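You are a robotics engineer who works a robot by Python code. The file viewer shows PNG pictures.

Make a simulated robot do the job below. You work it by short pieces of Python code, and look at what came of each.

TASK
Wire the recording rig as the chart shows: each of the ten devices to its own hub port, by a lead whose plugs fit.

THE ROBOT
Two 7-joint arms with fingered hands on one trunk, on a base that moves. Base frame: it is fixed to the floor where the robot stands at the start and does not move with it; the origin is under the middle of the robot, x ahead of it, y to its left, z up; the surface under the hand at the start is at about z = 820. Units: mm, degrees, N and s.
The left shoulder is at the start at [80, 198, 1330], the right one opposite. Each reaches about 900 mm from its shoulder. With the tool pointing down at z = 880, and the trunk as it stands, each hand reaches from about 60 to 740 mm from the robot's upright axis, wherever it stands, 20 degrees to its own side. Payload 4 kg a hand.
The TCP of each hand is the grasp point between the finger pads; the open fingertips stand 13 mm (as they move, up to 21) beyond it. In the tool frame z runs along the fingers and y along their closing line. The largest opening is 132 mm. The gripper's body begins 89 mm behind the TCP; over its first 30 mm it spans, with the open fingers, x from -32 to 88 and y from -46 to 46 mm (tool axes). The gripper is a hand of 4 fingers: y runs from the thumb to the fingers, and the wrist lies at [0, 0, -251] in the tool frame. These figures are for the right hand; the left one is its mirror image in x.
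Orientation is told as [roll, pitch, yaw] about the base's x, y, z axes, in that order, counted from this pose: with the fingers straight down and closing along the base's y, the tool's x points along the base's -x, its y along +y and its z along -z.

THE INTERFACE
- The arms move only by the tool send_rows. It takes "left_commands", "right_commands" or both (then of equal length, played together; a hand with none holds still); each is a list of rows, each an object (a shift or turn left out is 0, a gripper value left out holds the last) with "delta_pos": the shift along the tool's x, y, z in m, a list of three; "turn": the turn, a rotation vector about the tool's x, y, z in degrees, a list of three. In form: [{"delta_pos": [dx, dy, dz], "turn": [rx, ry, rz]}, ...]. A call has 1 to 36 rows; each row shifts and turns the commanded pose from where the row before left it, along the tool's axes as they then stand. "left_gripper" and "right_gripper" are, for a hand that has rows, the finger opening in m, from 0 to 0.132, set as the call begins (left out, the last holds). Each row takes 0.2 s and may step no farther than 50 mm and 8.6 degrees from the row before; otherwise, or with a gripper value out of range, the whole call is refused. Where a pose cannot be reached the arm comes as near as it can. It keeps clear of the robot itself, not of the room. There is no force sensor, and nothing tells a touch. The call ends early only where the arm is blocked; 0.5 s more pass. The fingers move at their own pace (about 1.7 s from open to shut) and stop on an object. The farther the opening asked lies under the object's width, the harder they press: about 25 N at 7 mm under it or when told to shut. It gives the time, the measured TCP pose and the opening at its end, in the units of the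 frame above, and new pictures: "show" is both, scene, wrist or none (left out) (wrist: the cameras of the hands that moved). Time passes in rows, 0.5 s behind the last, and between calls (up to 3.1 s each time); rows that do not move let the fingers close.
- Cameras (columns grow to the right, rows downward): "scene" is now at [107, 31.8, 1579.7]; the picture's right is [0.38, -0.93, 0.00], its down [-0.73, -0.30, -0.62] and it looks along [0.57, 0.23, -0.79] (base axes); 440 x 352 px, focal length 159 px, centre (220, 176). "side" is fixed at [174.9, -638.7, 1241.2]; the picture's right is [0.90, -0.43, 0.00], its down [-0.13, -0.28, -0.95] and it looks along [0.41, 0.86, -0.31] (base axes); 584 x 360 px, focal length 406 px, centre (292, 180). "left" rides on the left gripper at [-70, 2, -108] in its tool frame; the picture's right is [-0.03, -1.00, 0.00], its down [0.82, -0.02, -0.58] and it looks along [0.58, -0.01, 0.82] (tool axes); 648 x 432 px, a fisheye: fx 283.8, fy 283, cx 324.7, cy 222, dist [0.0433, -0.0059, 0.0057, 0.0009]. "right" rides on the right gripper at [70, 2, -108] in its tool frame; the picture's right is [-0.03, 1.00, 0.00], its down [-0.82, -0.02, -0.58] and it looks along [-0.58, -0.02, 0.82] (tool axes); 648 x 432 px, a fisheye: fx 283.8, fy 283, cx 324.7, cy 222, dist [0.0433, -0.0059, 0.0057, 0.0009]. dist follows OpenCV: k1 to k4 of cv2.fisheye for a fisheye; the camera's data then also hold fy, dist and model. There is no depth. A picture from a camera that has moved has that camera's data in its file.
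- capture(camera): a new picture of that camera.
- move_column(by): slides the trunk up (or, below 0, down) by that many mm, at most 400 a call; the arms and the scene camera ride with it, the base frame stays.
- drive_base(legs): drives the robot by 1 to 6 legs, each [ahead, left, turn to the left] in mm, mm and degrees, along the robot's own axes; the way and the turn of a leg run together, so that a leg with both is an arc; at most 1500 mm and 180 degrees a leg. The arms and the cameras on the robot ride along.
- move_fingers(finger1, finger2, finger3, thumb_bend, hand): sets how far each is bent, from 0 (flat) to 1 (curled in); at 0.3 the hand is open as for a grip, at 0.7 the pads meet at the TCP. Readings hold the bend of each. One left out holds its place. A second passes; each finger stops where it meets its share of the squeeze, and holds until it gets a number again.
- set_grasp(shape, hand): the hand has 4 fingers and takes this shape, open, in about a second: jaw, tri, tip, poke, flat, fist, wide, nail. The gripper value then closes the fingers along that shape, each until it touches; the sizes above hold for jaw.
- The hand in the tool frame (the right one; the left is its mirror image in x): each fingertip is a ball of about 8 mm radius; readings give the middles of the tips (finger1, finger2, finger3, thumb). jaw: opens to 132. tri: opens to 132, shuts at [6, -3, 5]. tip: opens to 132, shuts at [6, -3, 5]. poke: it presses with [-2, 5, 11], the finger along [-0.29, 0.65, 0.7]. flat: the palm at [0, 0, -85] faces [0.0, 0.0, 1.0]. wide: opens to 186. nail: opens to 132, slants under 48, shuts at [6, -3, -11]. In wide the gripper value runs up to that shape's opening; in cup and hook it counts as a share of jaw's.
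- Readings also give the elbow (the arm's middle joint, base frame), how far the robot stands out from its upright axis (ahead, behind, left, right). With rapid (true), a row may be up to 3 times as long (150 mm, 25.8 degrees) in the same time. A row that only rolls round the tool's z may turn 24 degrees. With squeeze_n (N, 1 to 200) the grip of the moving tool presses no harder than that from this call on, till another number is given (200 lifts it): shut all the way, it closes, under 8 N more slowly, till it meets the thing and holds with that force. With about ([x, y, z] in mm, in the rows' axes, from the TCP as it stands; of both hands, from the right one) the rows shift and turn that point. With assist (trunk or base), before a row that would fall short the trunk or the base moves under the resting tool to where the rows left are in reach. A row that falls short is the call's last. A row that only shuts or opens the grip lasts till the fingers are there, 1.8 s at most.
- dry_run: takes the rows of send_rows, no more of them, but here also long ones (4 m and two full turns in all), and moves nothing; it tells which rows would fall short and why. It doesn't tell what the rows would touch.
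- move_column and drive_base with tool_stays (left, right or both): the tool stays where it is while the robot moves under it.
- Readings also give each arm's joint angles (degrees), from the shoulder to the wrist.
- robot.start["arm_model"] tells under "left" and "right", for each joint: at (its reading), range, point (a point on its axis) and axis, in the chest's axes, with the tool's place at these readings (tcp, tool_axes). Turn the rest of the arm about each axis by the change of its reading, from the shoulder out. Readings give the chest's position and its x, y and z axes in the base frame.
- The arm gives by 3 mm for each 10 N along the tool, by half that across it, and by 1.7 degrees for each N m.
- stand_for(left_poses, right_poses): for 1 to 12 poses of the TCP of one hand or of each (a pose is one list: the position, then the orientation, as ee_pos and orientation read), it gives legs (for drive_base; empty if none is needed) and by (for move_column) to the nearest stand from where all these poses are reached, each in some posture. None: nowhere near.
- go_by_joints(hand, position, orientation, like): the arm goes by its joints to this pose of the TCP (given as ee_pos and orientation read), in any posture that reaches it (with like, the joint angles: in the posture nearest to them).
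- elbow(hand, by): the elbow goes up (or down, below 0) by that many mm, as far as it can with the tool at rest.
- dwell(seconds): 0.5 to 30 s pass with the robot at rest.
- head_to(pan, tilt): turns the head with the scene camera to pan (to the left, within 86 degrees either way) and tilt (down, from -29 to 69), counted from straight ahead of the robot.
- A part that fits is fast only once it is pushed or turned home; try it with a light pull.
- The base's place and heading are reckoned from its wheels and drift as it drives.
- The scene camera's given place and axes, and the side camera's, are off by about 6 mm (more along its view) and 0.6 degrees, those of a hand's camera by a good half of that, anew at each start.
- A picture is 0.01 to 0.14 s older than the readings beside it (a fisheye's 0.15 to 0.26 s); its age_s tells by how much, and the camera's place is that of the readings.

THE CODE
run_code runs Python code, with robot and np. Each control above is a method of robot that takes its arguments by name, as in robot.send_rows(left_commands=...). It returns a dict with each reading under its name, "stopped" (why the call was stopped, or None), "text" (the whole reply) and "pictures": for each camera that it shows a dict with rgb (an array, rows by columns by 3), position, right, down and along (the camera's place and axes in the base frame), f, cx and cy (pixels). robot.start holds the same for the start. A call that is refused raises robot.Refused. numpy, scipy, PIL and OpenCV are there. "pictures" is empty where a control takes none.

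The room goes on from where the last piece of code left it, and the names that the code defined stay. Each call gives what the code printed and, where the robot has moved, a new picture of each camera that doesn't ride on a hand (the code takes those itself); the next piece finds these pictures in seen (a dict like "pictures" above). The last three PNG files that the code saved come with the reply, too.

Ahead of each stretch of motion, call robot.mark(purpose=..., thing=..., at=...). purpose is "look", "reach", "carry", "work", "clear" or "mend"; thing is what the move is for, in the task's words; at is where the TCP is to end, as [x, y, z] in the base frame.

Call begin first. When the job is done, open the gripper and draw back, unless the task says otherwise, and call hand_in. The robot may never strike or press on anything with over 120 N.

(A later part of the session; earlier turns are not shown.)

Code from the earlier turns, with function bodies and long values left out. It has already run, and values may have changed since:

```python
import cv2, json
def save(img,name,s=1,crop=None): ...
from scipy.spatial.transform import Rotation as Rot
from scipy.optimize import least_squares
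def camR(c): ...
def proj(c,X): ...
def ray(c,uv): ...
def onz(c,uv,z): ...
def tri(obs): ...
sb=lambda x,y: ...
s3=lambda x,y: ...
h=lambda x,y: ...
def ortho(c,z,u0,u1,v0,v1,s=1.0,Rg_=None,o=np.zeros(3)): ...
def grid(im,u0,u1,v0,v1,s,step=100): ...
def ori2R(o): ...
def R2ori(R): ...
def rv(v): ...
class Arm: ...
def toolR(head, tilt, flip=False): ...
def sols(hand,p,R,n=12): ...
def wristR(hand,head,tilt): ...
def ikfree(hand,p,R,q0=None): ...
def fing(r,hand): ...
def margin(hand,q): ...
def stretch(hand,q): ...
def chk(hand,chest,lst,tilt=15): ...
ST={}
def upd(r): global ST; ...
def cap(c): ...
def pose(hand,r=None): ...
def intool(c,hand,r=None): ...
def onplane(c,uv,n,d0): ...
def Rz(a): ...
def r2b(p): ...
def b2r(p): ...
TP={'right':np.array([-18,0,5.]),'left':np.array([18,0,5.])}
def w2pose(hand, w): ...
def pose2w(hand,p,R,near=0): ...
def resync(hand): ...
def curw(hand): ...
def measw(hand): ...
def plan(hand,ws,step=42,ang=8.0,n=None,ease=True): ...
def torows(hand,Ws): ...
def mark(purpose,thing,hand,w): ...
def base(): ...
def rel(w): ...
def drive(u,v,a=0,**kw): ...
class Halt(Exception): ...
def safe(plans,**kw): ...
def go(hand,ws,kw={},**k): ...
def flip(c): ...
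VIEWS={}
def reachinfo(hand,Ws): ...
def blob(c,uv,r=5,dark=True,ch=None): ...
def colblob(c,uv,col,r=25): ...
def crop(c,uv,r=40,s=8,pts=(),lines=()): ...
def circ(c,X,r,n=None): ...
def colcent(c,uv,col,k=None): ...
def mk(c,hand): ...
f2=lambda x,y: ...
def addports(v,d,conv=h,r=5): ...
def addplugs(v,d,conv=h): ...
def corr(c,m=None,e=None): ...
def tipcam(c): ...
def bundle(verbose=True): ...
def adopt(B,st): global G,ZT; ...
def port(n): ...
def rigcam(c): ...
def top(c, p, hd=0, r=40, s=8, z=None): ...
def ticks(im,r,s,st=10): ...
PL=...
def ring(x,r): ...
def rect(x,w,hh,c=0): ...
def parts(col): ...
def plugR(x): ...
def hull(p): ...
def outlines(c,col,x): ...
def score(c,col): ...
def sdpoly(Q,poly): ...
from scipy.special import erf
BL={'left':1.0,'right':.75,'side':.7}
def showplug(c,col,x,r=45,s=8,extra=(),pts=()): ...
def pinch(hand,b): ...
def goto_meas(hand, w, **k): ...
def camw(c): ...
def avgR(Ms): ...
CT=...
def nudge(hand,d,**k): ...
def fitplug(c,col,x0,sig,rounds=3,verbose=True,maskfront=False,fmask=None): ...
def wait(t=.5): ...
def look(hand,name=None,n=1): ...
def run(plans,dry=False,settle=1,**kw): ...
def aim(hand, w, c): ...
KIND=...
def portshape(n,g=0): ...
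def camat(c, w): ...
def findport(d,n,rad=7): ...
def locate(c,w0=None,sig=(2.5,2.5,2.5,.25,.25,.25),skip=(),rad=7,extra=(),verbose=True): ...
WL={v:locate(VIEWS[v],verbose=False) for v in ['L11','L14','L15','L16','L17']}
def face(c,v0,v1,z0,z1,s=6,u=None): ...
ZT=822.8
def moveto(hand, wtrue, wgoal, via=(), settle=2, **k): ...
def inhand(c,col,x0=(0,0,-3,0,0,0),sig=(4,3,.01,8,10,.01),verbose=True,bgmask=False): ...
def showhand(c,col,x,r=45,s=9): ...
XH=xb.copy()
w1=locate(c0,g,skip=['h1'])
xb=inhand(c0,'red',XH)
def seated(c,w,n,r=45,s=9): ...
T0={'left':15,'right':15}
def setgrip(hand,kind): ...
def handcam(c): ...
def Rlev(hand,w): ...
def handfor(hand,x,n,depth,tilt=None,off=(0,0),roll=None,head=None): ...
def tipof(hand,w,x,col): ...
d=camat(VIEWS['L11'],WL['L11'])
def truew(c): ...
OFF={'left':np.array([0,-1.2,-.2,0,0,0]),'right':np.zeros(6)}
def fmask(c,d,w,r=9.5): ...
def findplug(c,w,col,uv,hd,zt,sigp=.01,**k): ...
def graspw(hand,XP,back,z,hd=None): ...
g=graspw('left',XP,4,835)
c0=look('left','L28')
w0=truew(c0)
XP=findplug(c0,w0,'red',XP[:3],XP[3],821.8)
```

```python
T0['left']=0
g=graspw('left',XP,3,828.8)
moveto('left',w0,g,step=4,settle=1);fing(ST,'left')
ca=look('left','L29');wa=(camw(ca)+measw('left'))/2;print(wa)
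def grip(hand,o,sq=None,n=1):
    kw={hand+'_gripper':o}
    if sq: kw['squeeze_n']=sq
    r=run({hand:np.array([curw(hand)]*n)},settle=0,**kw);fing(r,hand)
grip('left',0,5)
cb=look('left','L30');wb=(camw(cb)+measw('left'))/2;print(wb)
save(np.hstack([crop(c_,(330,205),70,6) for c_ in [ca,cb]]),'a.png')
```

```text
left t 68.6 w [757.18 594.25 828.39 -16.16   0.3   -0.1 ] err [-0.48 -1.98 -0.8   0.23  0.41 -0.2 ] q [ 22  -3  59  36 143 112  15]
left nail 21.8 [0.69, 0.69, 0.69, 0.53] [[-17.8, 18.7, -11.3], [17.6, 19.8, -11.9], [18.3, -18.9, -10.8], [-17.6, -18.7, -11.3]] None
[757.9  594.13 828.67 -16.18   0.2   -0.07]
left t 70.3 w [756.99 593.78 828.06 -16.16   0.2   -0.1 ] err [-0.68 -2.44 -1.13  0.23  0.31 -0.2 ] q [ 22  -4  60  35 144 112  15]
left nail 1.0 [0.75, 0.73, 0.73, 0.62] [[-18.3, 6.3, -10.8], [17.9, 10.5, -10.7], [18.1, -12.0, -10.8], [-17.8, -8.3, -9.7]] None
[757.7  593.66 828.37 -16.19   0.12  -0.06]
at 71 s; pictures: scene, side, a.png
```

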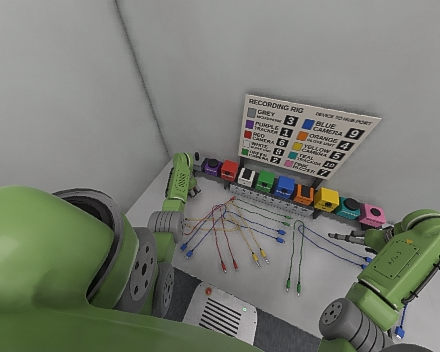

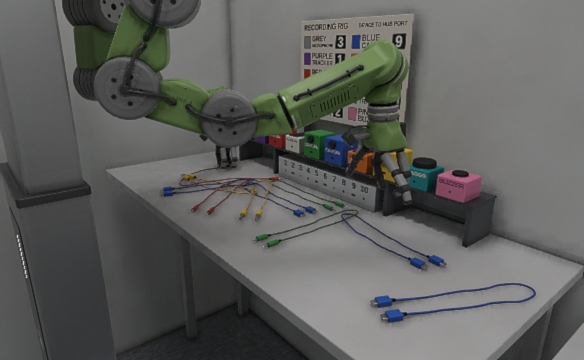

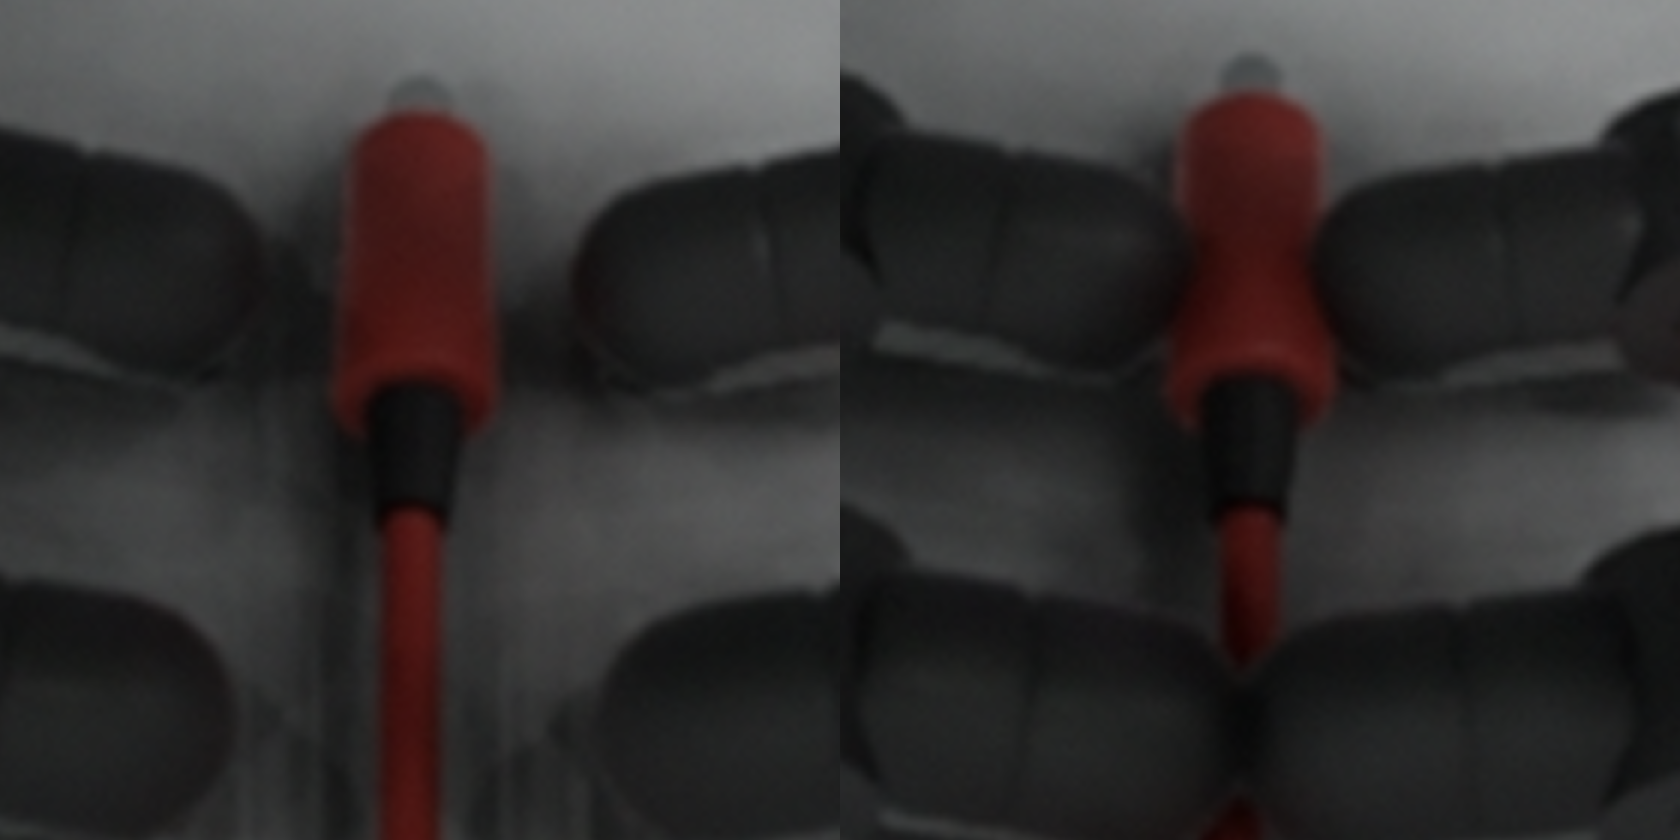

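```python
def inhand(c,col,x0=(0,0,-3,0,0,0),sig=(4,3,.01,8,10,.01),verbose=True,bgmask=False):
    d=handcam(c);x0=np.array(x0,float)[:6];sig=np.array(sig,float);sc=score(c,col);bl=BL[c['hand']];T=proj(d,d['T']);T=T[np.argsort(T[:,0])]
    x0=np.r_[x0,T[0]+[1,0],T[1]-[1,0],0];sig=np.r_[sig,3,3,3,3,20];x=x0.copy();RF=7.3*283.8/np.linalg.norm(d['position'])
    def model(x,Q):
        R=plugR(x);ol=outlines(d,col,x[:6]);f=lambda s:.5-.5*erf(s/bl/1.414)
        cd=np.r_[ring(0,2),ring(-12,2)]@Rz(x[10]).T+[-23,-4*np.sin(np.radians(x[10])),0]
        b_,r_,c_=f(sdpoly(Q,ol[0])),f(sdpoly(Q,ol[1])),f(sdpoly(Q,hull(proj(d,cd@R.T+x[:3]))))
        fg=(1-f(np.linalg.norm(Q-x[6:8],axis=1)-RF))*(1-f(np.linalg.norm(Q-x[8:10],axis=1)-RF))
        return b_*(1-r_)*fg*(1-c_)+c_*.85
    for it in range(3):
        ol=outlines(d,col,x[:6]);allp=np.vstack(ol[:2]);lo=np.floor(allp.min(0)-7).astype(int);hi=np.ceil(allp.max(0)+7).astype(int)
        Y,X=np.mgrid[lo[1]:hi[1],lo[0]:hi[0]];Q=np.c_[X.ravel(),Y.ravel()]+.5;s_=sc[Y,X].ravel()
        db,dr=sdpoly(Q,ol[0]),sdpoly(Q,ol[1]);k=(db<(5 if it<2 else 3.5))|(dr<(2 if it<2 else 0))
        k&=Q[:,1]<ol[1][:,1].max()+1
        if bgmask: k&=(Q[:,1]>T[:,1].mean()-6)
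        ins=(model(x,Q)>.93)&(db<-1.5)&(s_>.3*np.percentile(s_[db<0],70));bg=np.median(s_[(db>2.5)&(db<6)&(dr>2)&(Q[:,1]>T[:,1].mean()-6)])
        im_=ins.reshape(Y.shape).astype(float);g_=lambda a:cv2.GaussianBlur(a,(0,0),2.5,borderType=cv2.BORDER_CONSTANT)
        pk0=np.percentile(s_[ins],40);pk=((g_(im_*s_.reshape(Y.shape))+.005*pk0)/(g_(im_)+.005)).ravel()
        Q=Q[k];a=((s_-bg)/(pk-bg))[k].clip(0,.7)
        res=lambda x:np.r_[(model(x,Q).clip(0,.7)-a)/.25,(x-x0)/sig]
        st=np.array([.05]*3+[.2]*3+[.1]*4+[.5])
        jac=lambda x:np.array([(res(x+np.eye(11)[i]*st[i])-res(x-np.eye(11)[i]*st[i]))/(2*st[i]) for i in range(11)]).T
        sol=least_squares(res,x,jac=jac,max_nfev=12,loss='soft_l1');x=sol.x
    gap=(x[8]-x[6]-2*RF)*np.linalg.norm(d['position'])/283.8
    if verbose: print('inhand',x[:6],'gap %.1f'%gap,'tips y %.1f'%((x[7]+x[9])/2),'ctr y %.1f'%proj(d,x[:3])[0,1],'cord %.0f'%x[10],'rms',(sol.fun[:-11].std()*.25).round(3))
    c['x']=x;c['gap']=gap;c['RF']=RF;return x[:6]
def gam(c,g=.7): return dict(c,rgb=(255*(c['rgb']/255.)**g).astype(np.uint8))
def showhand(c,col,x,r=45,s=9):
    d=gam(handcam(c));xx=c.get('x');t=np.linspace(0,6.3,40);ex=[] if xx is None else [(xx[i:i+2]+c['RF']*np.c_[np.cos(t),np.sin(t)],(0,255,0)) for i in (6,8)]
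    return showplug(d,col,x,r,s,ex)
inhand(ca,'red',(3,0,-2,0,0,0),(4,3,4,8,.01,.01));inhand(ca,'red',(3,0,-2,0,0,0));xa=inhand(cb,'red',(3,0,-1,0,5,0))
w=curw('left');w[2]+=32;mark('carry','red lead to the purple tracker','left',w)
go('left',[w],step=8,kw=dict(settle=1));fing(ST,'left')
c0=look('left','L31');xb=inhand(c0,'red',xa);inhand(c0,'red',xa,(4,3,4,8,10,.01))
save(showhand(c0,'red',xb,60,7),'a.png')
```

```text
inhand [ 2.22  0.19 -2.94 -0.25 -0.   -0.  ] gap 23.1 tips y 180.1 ctr y 180.9 cord 0 rms 0.047
inhand [ 1.31  0.19 -2.   -0.28 -1.38 -0.  ] gap 23.1 tips y 180.1 ctr y 181.0 cord 1 rms 0.044
inhand [ 1.82  0.76 -1.    0.85  1.9  -0.  ] gap 8.9 tips y 178.3 ctr y 178.7 cord 0 rms 0.046
left t 72.3 w [758.57 594.02 861.59 -16.16   0.3   -0.1 ] err [ 0.9  -2.21  0.4   0.23  0.41 -0.2 ] q [ 22  -5  65  36 141 118  12]
left nail 0.5 [0.75, 0.73, 0.73, 0.62] [[-18.3, 6.3, -10.8], [17.9, 10.5, -10.7], [18.1, -12.0, -10.8], [-17.8, -8.3, -9.7]] None
inhand [ 1.48  0.63 -1.    0.77  0.76 -0.  ] gap 8.5 tips y 178.3 ctr y 179.3 cord -2 rms 0.054
inhand [ 2.73  0.63 -2.33  0.75  1.94 -0.  ] gap 8.5 tips y 178.2 ctr y 179.2 cord -1 rms 0.052
at 73 s; pictures: scene, side, a.png
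```

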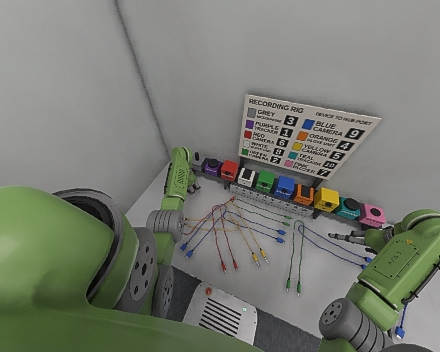

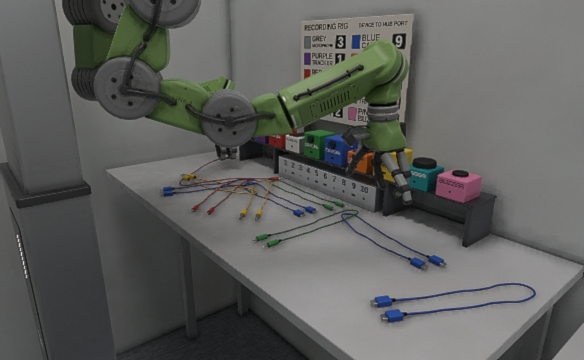

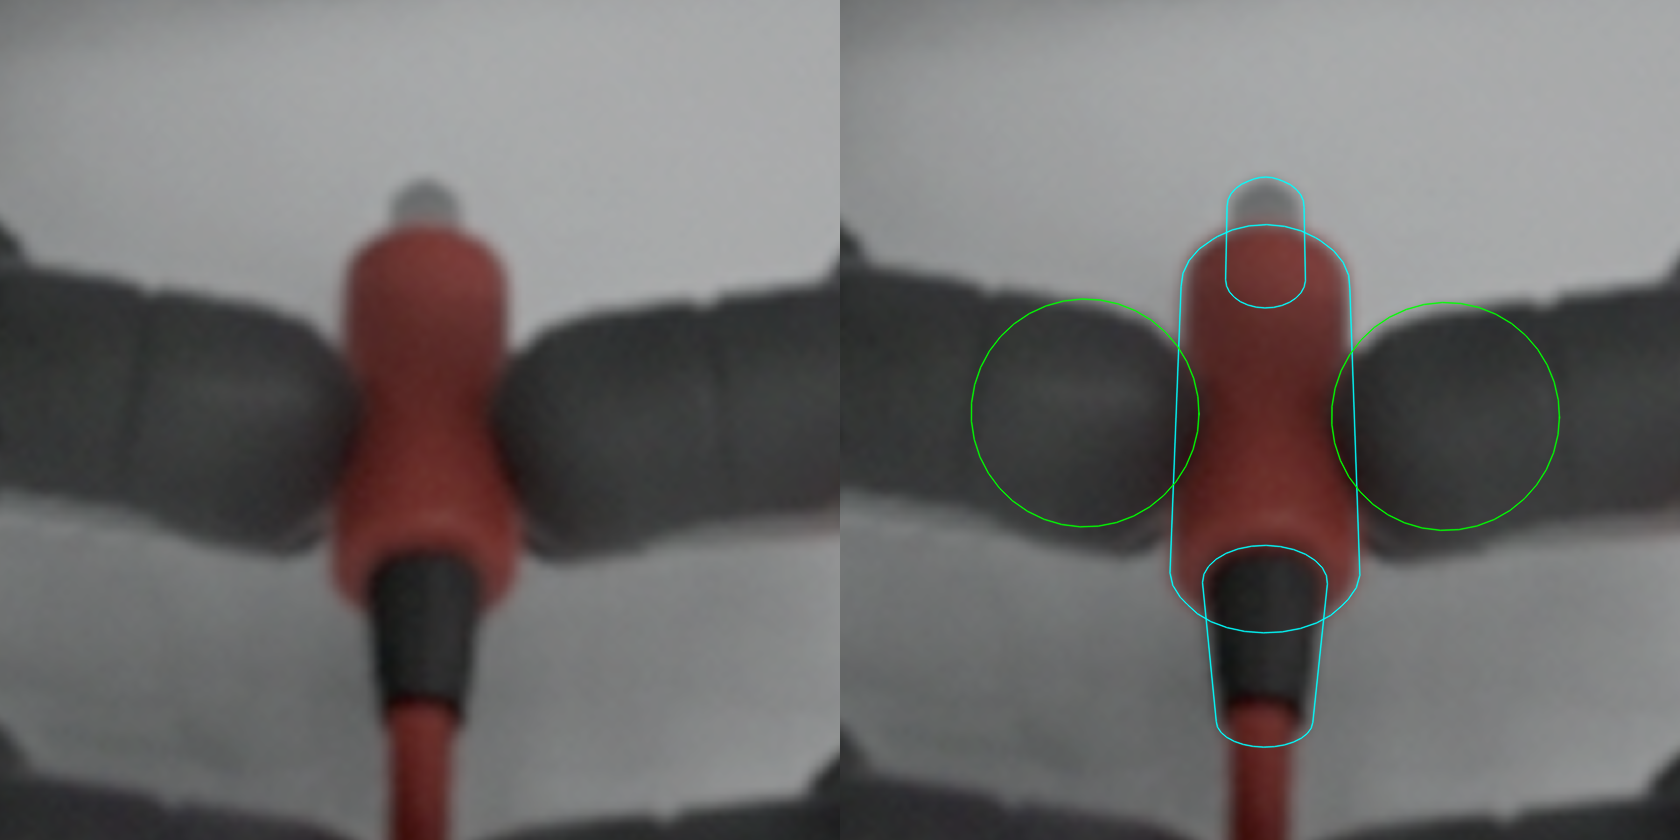

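```python
XH=np.array([2.4,.6,-2,.75,2.5,0])
g=handfor('left',XH,'purple',-20);print(g);mark('carry','red lead to the purple tracker','left',g)
moveto('left',curw('left')+OFF['left'],g,step=25);fing(ST,'left')
c0=look('left','L32');w0=locate(c0);save(c0['rgb'],'b.png',2.5)
xb=inhand(c0,'red',XH);inhand(c0,'red',XH,(4,3,4,8,10,.01))
save(showhand(c0,'red',xb,60,7),'a.png')
```

```text
[784.9  510.32 941.12  -0.75  -2.5   -0.  ]
left t 75.1 w [782.56 510.44 939.34  -0.95  -2.4   -0.2 ] err [-2.34 -1.08 -1.98 -0.2   0.1  -0.2 ] q [ 10  -4  74  34 128 137  27]
left nail 0.5 [0.75, 0.73, 0.73, 0.62] [[-18.3, 6.3, -10.8], [17.9, 10.5, -10.7], [18.1, -12.0, -10.8], [-17.8, -8.3, -9.7]] None
loc [785.64 511.17 940.34  -1.34  -2.44  -0.22] +- [0.36 0.12 0.33 0.09 0.14 0.06] vs read [ 1.8   1.12 -0.13 -0.38  0.11  0.03] {'h2': [-0.2, -0.0], 'h3': [-0.1, -0.1], 'h4': [-0.0, -0.0], 'h5': [0.1, -0.0], 'h6': [0.1, 0.1], 'white': [0.0, 0.0], 'purple': [0.0, -0.0]}
inhand [ 2.37  0.6  -2.    0.85  2.18 -0.  ] gap 8.4 tips y 178.7 ctr y 179.3 cord -3 rms 0.053
inhand [ 2.76  0.6  -2.42  0.86  2.56 -0.  ] gap 8.4 tips y 178.7 ctr y 179.2 cord -3 rms 0.052
at 75 s; pictures: scene, side, b.png, a.png
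```

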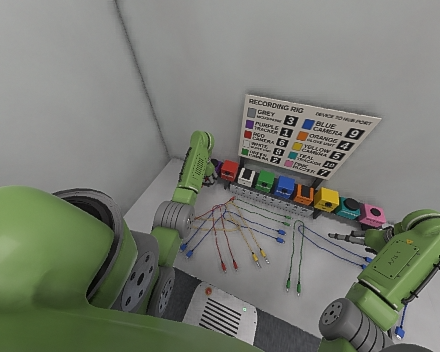

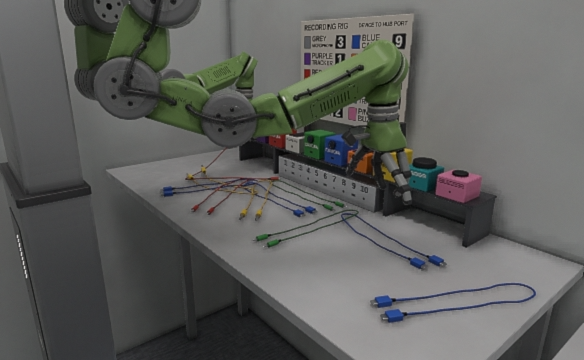

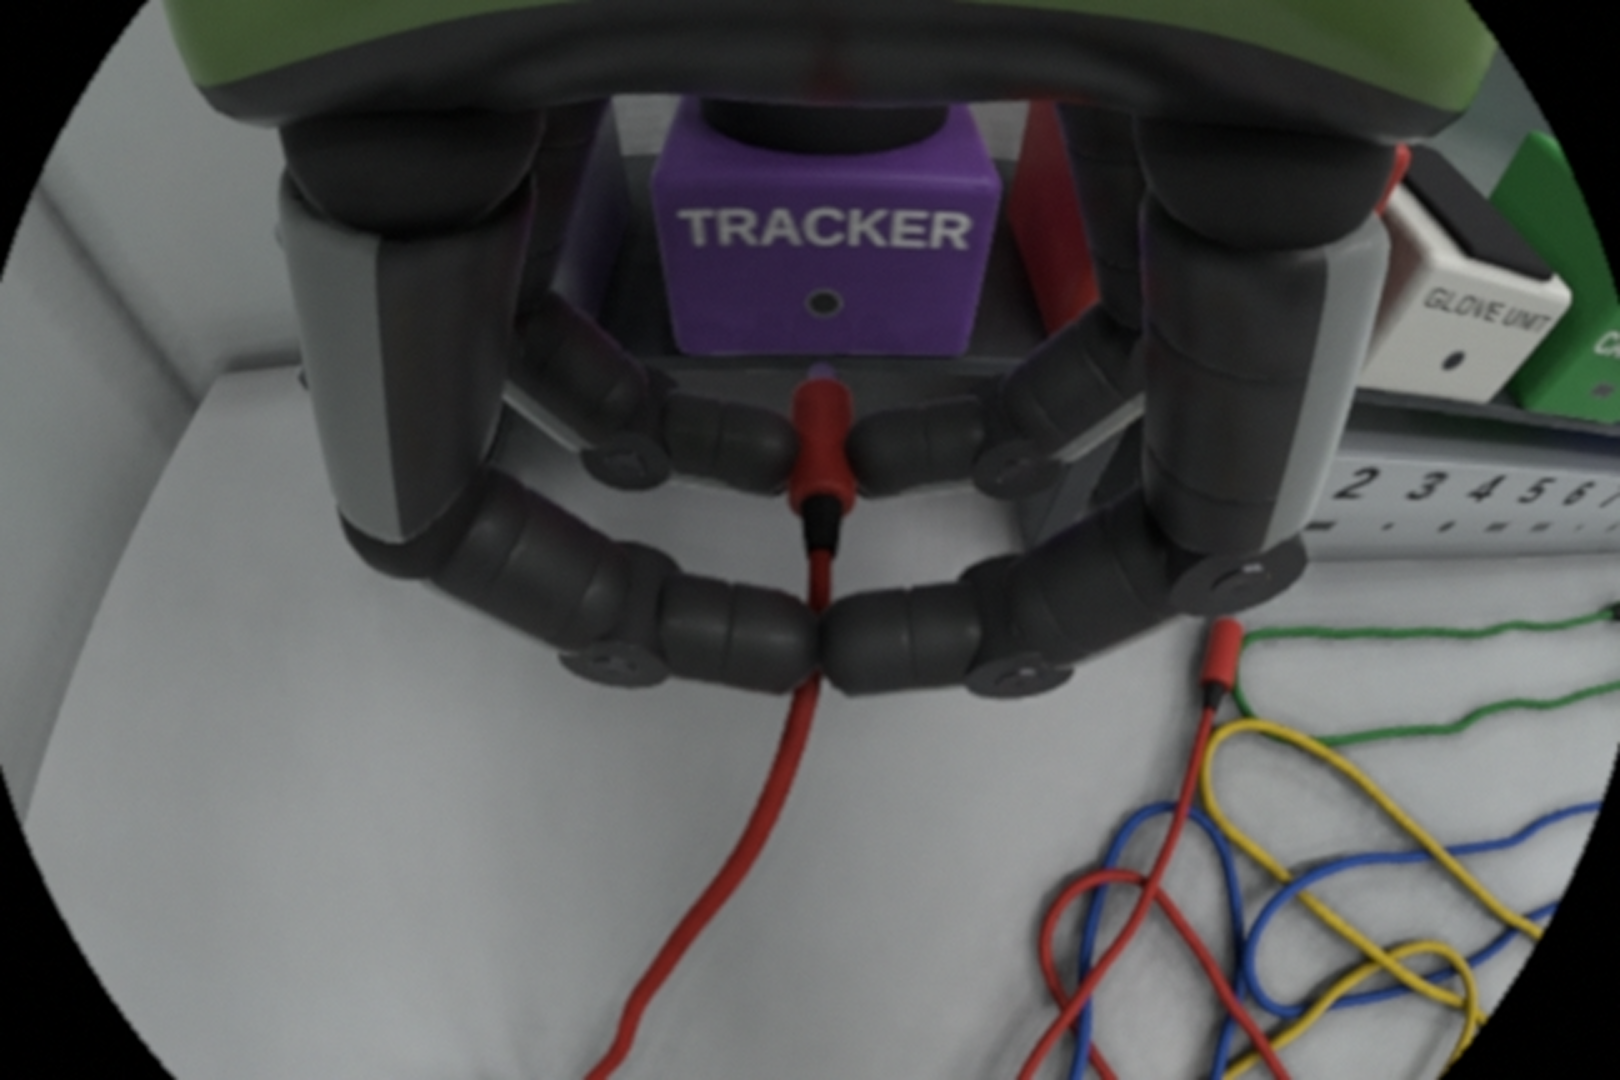

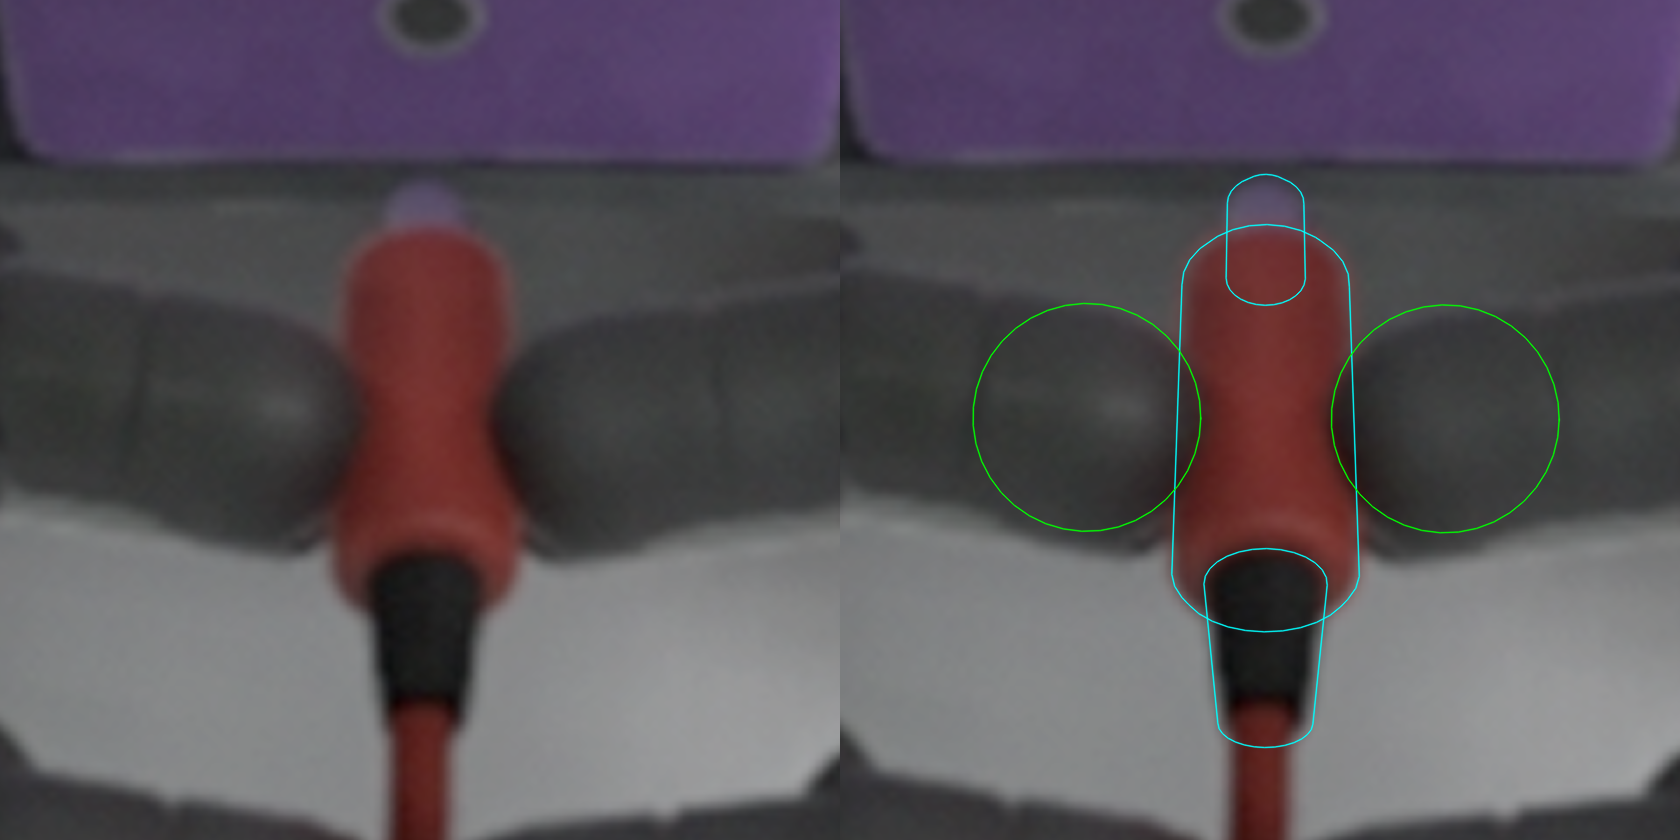

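```python
XH=np.array([2.55,.6,-2.2,.85,2.8,0])
g=handfor('left',XH,'purple',-2);mark('work','red lead into the purple tracker','left',g)
def moveto(hand,wtrue,wgoal,via=(),settle=2,kw={},**k):
    e=curw(hand)-np.array(wtrue);f=lambda w:np.array(list(w)+[0]*(6-len(w)),float)+e
    return go(hand,[f(w) for w in via]+[f(wgoal)],kw=dict(settle=settle,**kw),**k)
moveto('left',w0,g,step=7,settle=1,kw=dict(squeeze_n=20,left_gripper=0));fing(ST,'left')
c0=look('left','L33');w0=locate(c0,g,skip=['purple'])
xb=inhand(c0,'red',XH);print(tipof('left',w0,xb,'red')-port('purple'))
def showport(c,w,n,x,r=50,s=8):
    d=gam(camat(c,w));hd_=handcam(c);col=KIND[n];ctr=proj(hd_,x[:3])[0]-[0,8]
    return np.hstack([crop(d,ctr,r,s),crop(d,ctr,r,s,[],[(np.r_[o,o[:1]],(0,255,255)) for o in outlines(hd_,col,x)]+[(proj(d,np.r_[portshape(n),portshape(n)[:1]]),(0,255,0))])])
save(showport(c0,w0,'purple',xb),'a.png')
```

```text
left t 76.4 w [800.49 511.21 941.94  -0.57  -2.7    0.1 ] err [-1.55  0.53 -0.36 -0.31  0.16 -0.12] q [ 10   2  71  30 129 135  29]
left nail 0.1 [0.75, 0.74, 0.74, 0.85] [[-18.3, 6.3, -10.8], [17.4, 10.0, -11.9], [18.0, -10.8, -11.4], [-19.2, -7.2, -10.6]] None
loc [803.42 511.18 941.58  -0.93  -2.63   0.12] +- [0.55 0.58 0.48 0.1  0.14 0.07] vs read [ 0.65  0.85  0.24 -0.08  0.17  0.12] {'h2': [-0.0, 0.0], 'h3': [-0.1, -0.1], 'h4': [0.1, -0.1], 'h5': [-0.0, -0.0], 'h6': [0.0, 0.1], 'white': [0.0, 0.0]}
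inhand [ 3.14  0.41 -2.2   0.25  2.41 -0.  ] gap 6.7 tips y 177.1 ctr y 178.3 cord 7 rms 0.052
[-0.76  0.4   0.14]
at 77 s; pictures: scene, side, a.png
```

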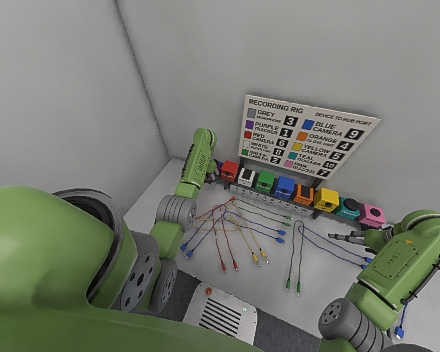

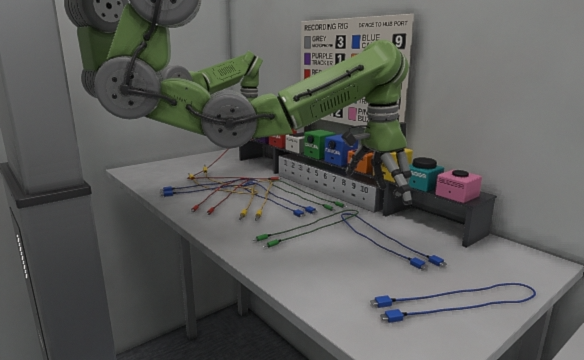

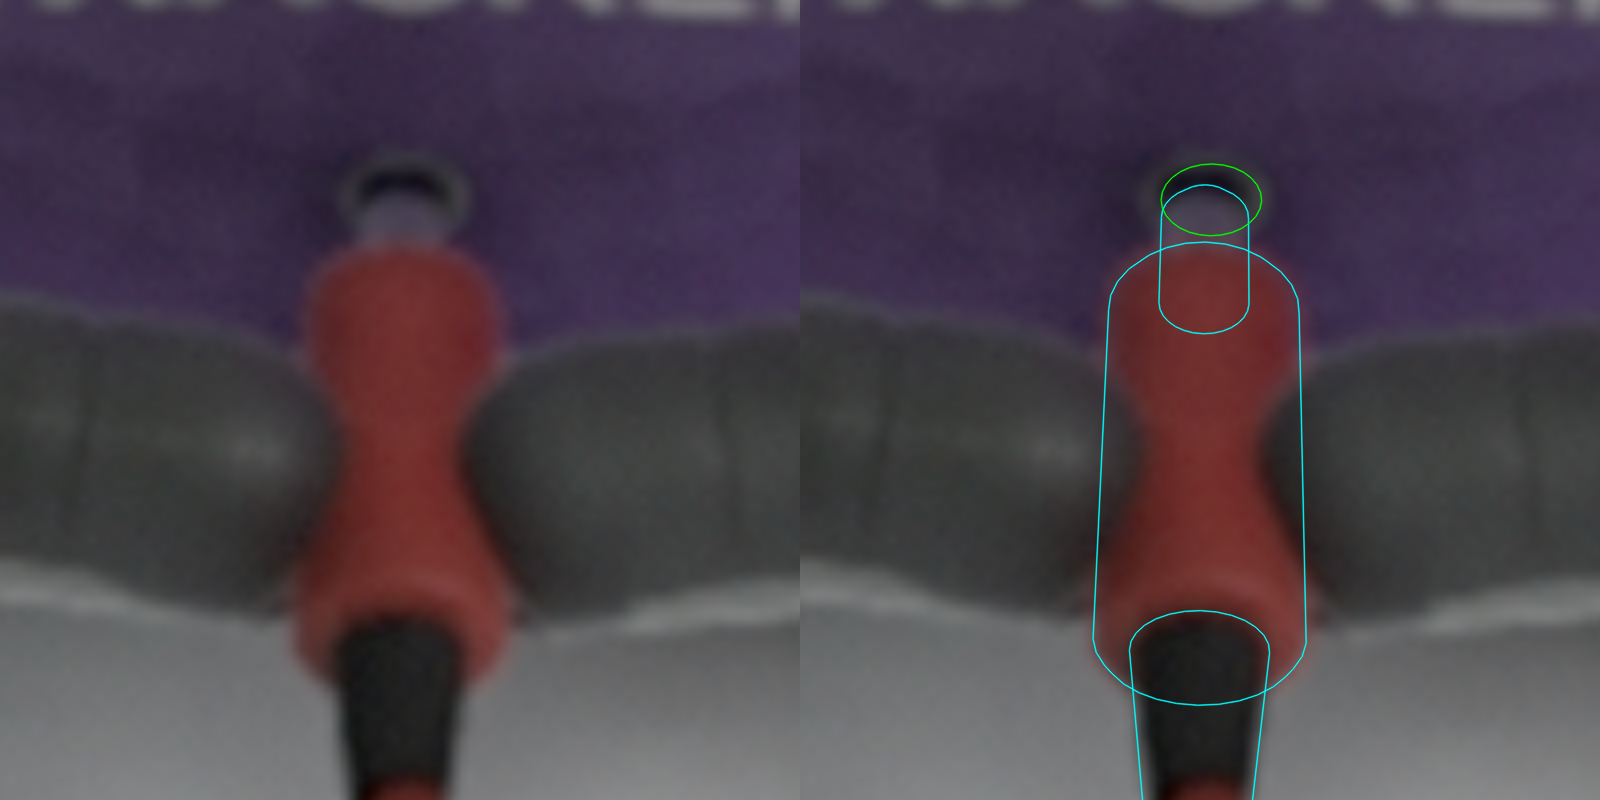

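```python
XH=np.array([2.55,.41,-1.6,.25,2.5,0])
g=handfor('left',XH,'purple',5,off=(.15,0))
moveto('left',w0,g,step=2.5,settle=1);fing(ST,'left')
c0=look('left','L34');w0=locate(c0,g,skip=['purple'])
xb=inhand(c0,'red',XH);print(tipof('left',w0,xb,'red')-port('purple'))
save(showport(c0,w0,'purple',xb),'a.png')
```

```text
left t 77.8 w [806.   509.23 941.01   0.63  -2.8    0.1 ] err [-2.35 -0.9  -0.44  0.21 -0.06  0.  ] q [  9   4  69  30 129 134  31]
left nail 0.1 [0.75, 0.74, 0.74, 0.85] [[-18.3, 6.3, -10.8], [17.4, 10.0, -11.9], [18.0, -10.8, -11.4], [-19.2, -7.2, -10.6]] None
loc [808.74 510.31 941.19   0.09  -2.57   0.12] +- [0.55 0.58 0.47 0.1  0.13 0.07] vs read [-1.   -0.33  0.46  0.34 -0.07  0.12] {'h2': [-0.0, 0.2], 'h3': [0.0, -0.0], 'h4': [0.1, -0.1], 'h5': [-0.2, 0.1], 'h6': [-0.0, -0.1], 'white': [0.0, -0.0]}
inhand [ 2.5   0.41 -1.6   0.62  3.76 -0.  ] gap 6.8 tips y 177.0 ctr y 178.5 cord 4 rms 0.051
[3.94 0.11 0.91]
at 78 s; pictures: scene, side, a.png
```

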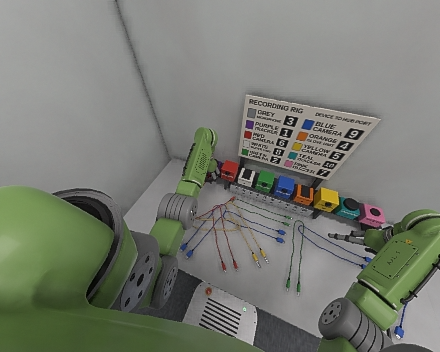

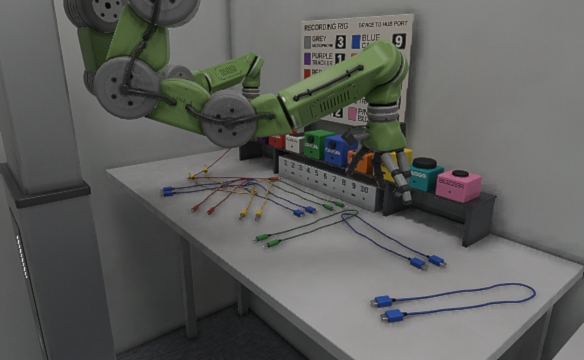

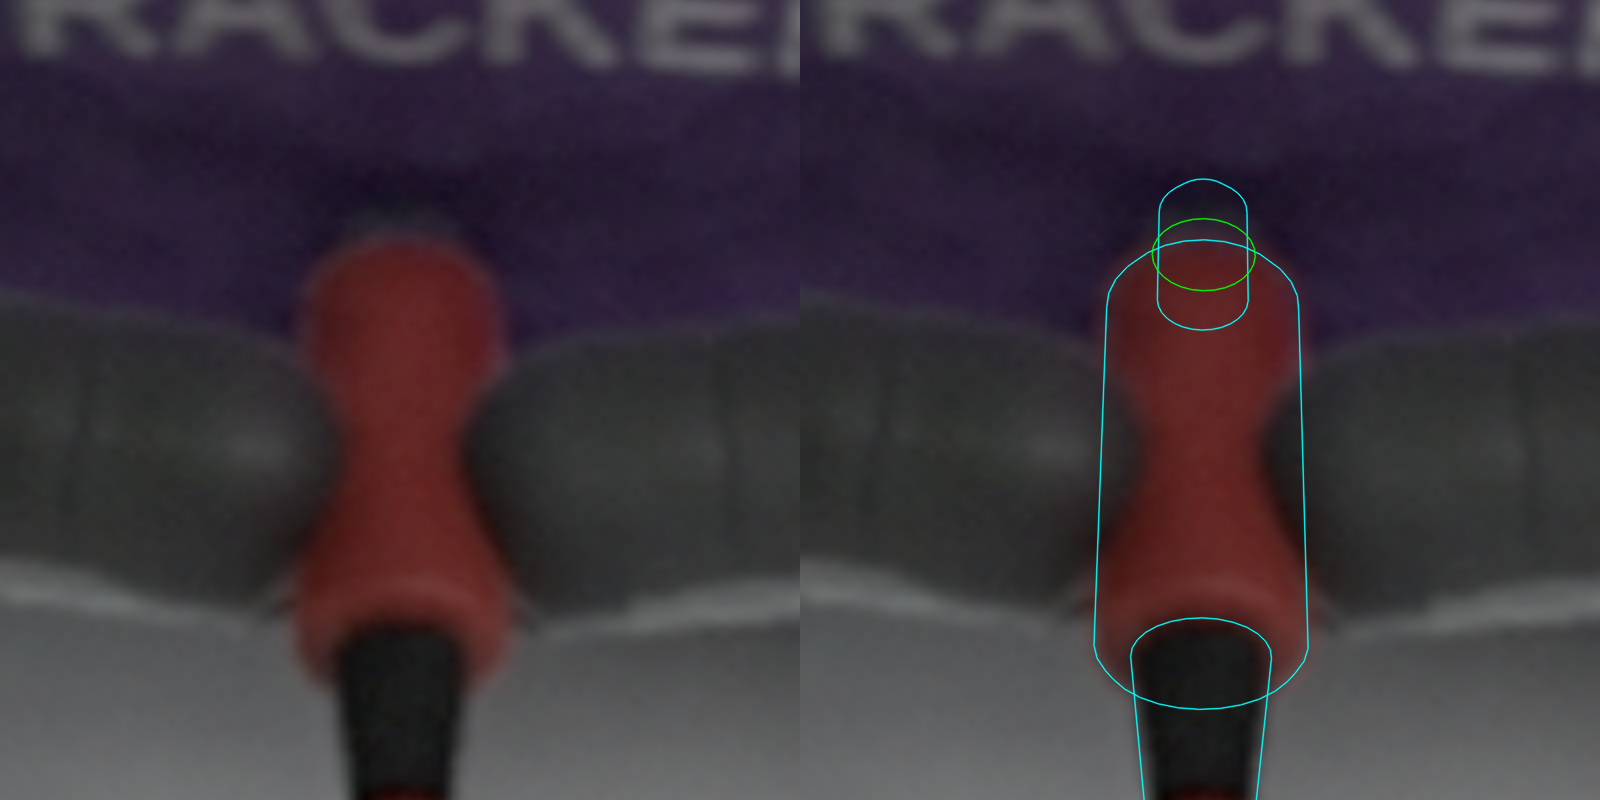

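```python
w=curw('left');w[0]+=6.5;w[2]-=.3
go('left',[w],step=2.5,kw=dict(settle=1));fing(ST,'left')
c0=look('left','L35');w1=locate(c0,w0+[5,0,0,0,0,0],skip=['purple'])
xb=inhand(c0,'red',XH);print(tipof('left',w1,xb,'red')-port('purple'))
save(np.vstack([showport(c0,w1,'purple',xb),seated(c0,w1,'purple',50,8)]),'a.png')
```

```text
left t 79.2 w [812.34 509.12 941.14   0.63  -2.7    0.1 ] err [-2.52 -1.01 -0.01  0.21  0.04  0.  ] q [  9   6  67  29 130 134  31]
left nail 0.1 [0.75, 0.74, 0.74, 0.85] [[-18.3, 6.3, -10.8], [17.4, 10.0, -11.9], [18.0, -10.8, -11.4], [-19.2, -7.2, -10.6]] None
loc [814.2  510.68 940.95   0.15  -2.63   0.15] +- [0.57 0.64 0.46 0.12 0.13 0.09] vs read [ 0.46  0.37 -0.23  0.05 -0.06  0.03] {'h2': [-0.0, 0.0], 'h3': [0.1, 0.0], 'h4': [0.0, 0.1], 'h5': [-0.1, -0.0], 'white': [-0.0, -0.0]}
inhand [ 2.42  0.3  -1.6   0.29  4.85 -0.  ] gap 6.8 tips y 176.8 ctr y 178.6 cord 3 rms 0.052
[9.3  0.27 1.07]
at 79 s; pictures: scene, side, a.png
```

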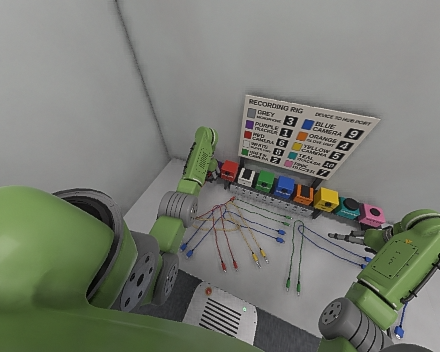

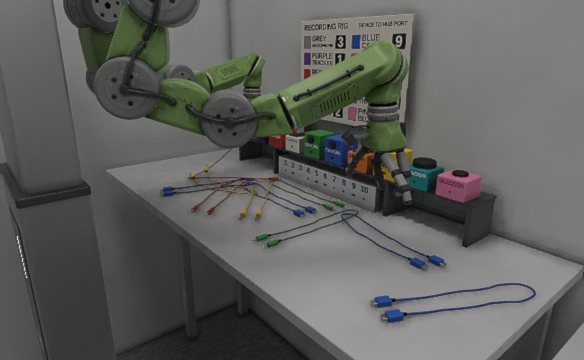

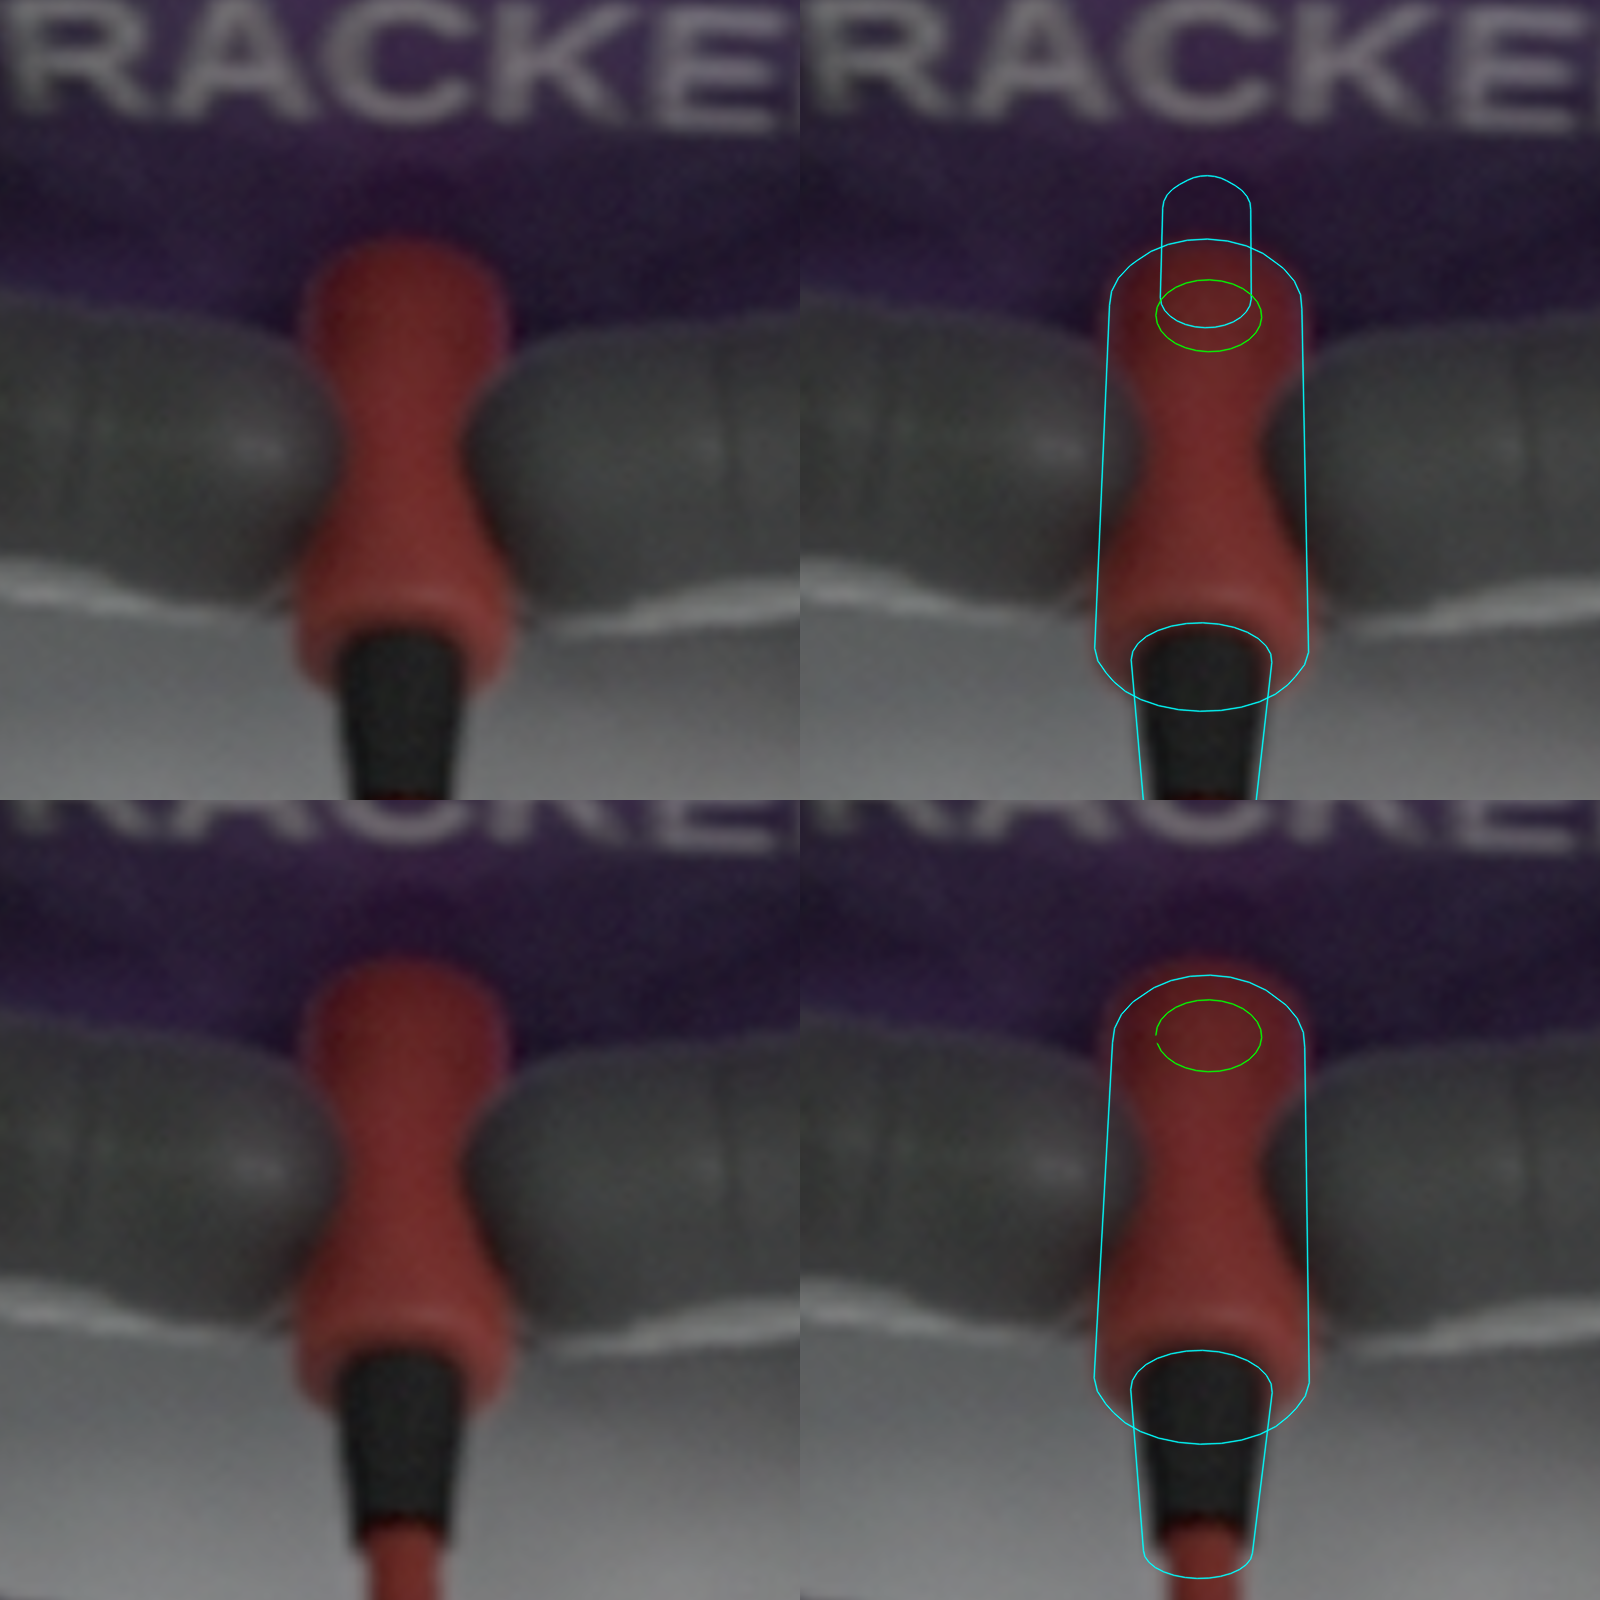

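```python
def probe(hand,n,du,wprev,name=None,**k):
    w=curw(hand);w[0]+=du;go(hand,[w],step=2.5,kw=dict(settle=1,**k));c=look(hand,name);w=locate(c,wprev,skip=[n],verbose=False)
    x=inhand(c,KIND[n],XH);t=tipof(hand,w,x,KIND[n])-port(n);print('cmd %.1f moved %.2f tip'%(du,w[0]-wprev[0]),t,list(c['ob']));return c,w,x
c2,w2,x2=probe('left','purple',1.5,w1)
c3,w3,x3=probe('left','purple',-4.2,w2)
save(np.vstack([seated(c2,w2,'purple',50,8),seated(c3,w3,'purple',50,8)]),'a.png')
```

```text
left t 79.7 w [812.46 509.2  941.04   0.63  -2.7    0.1 ] err [-3.9  -0.93 -0.11  0.21  0.04  0.  ] q [  9   6  67  29 130 134  31]
inhand [ 2.45  0.34 -1.6   0.11  5.18 -0.  ] gap 6.8 tips y 176.9 ctr y 178.6 cord 3 rms 0.051
cmd 1.5 moved 0.44 tip [ 9.77 -0.16  0.69] ['h2', 'h3', 'h4', 'h5', 'white']
left t 81.1 w [812.32 508.98 941.24   0.53  -2.7    0.2 ] err [ 0.16 -1.16  0.09  0.1   0.04  0.1 ] q [  9   6  68  30 130 134  31]
inhand [ 2.51  0.37 -1.6   0.04  4.72 -0.  ] gap 6.8 tips y 177.0 ctr y 178.5 cord 5 rms 0.053
cmd -4.2 moved -0.28 tip [ 9.55 -0.08  0.86] ['h2', 'h3', 'h4', 'h5', 'white']
at 81 s; pictures: scene, side, a.png
```

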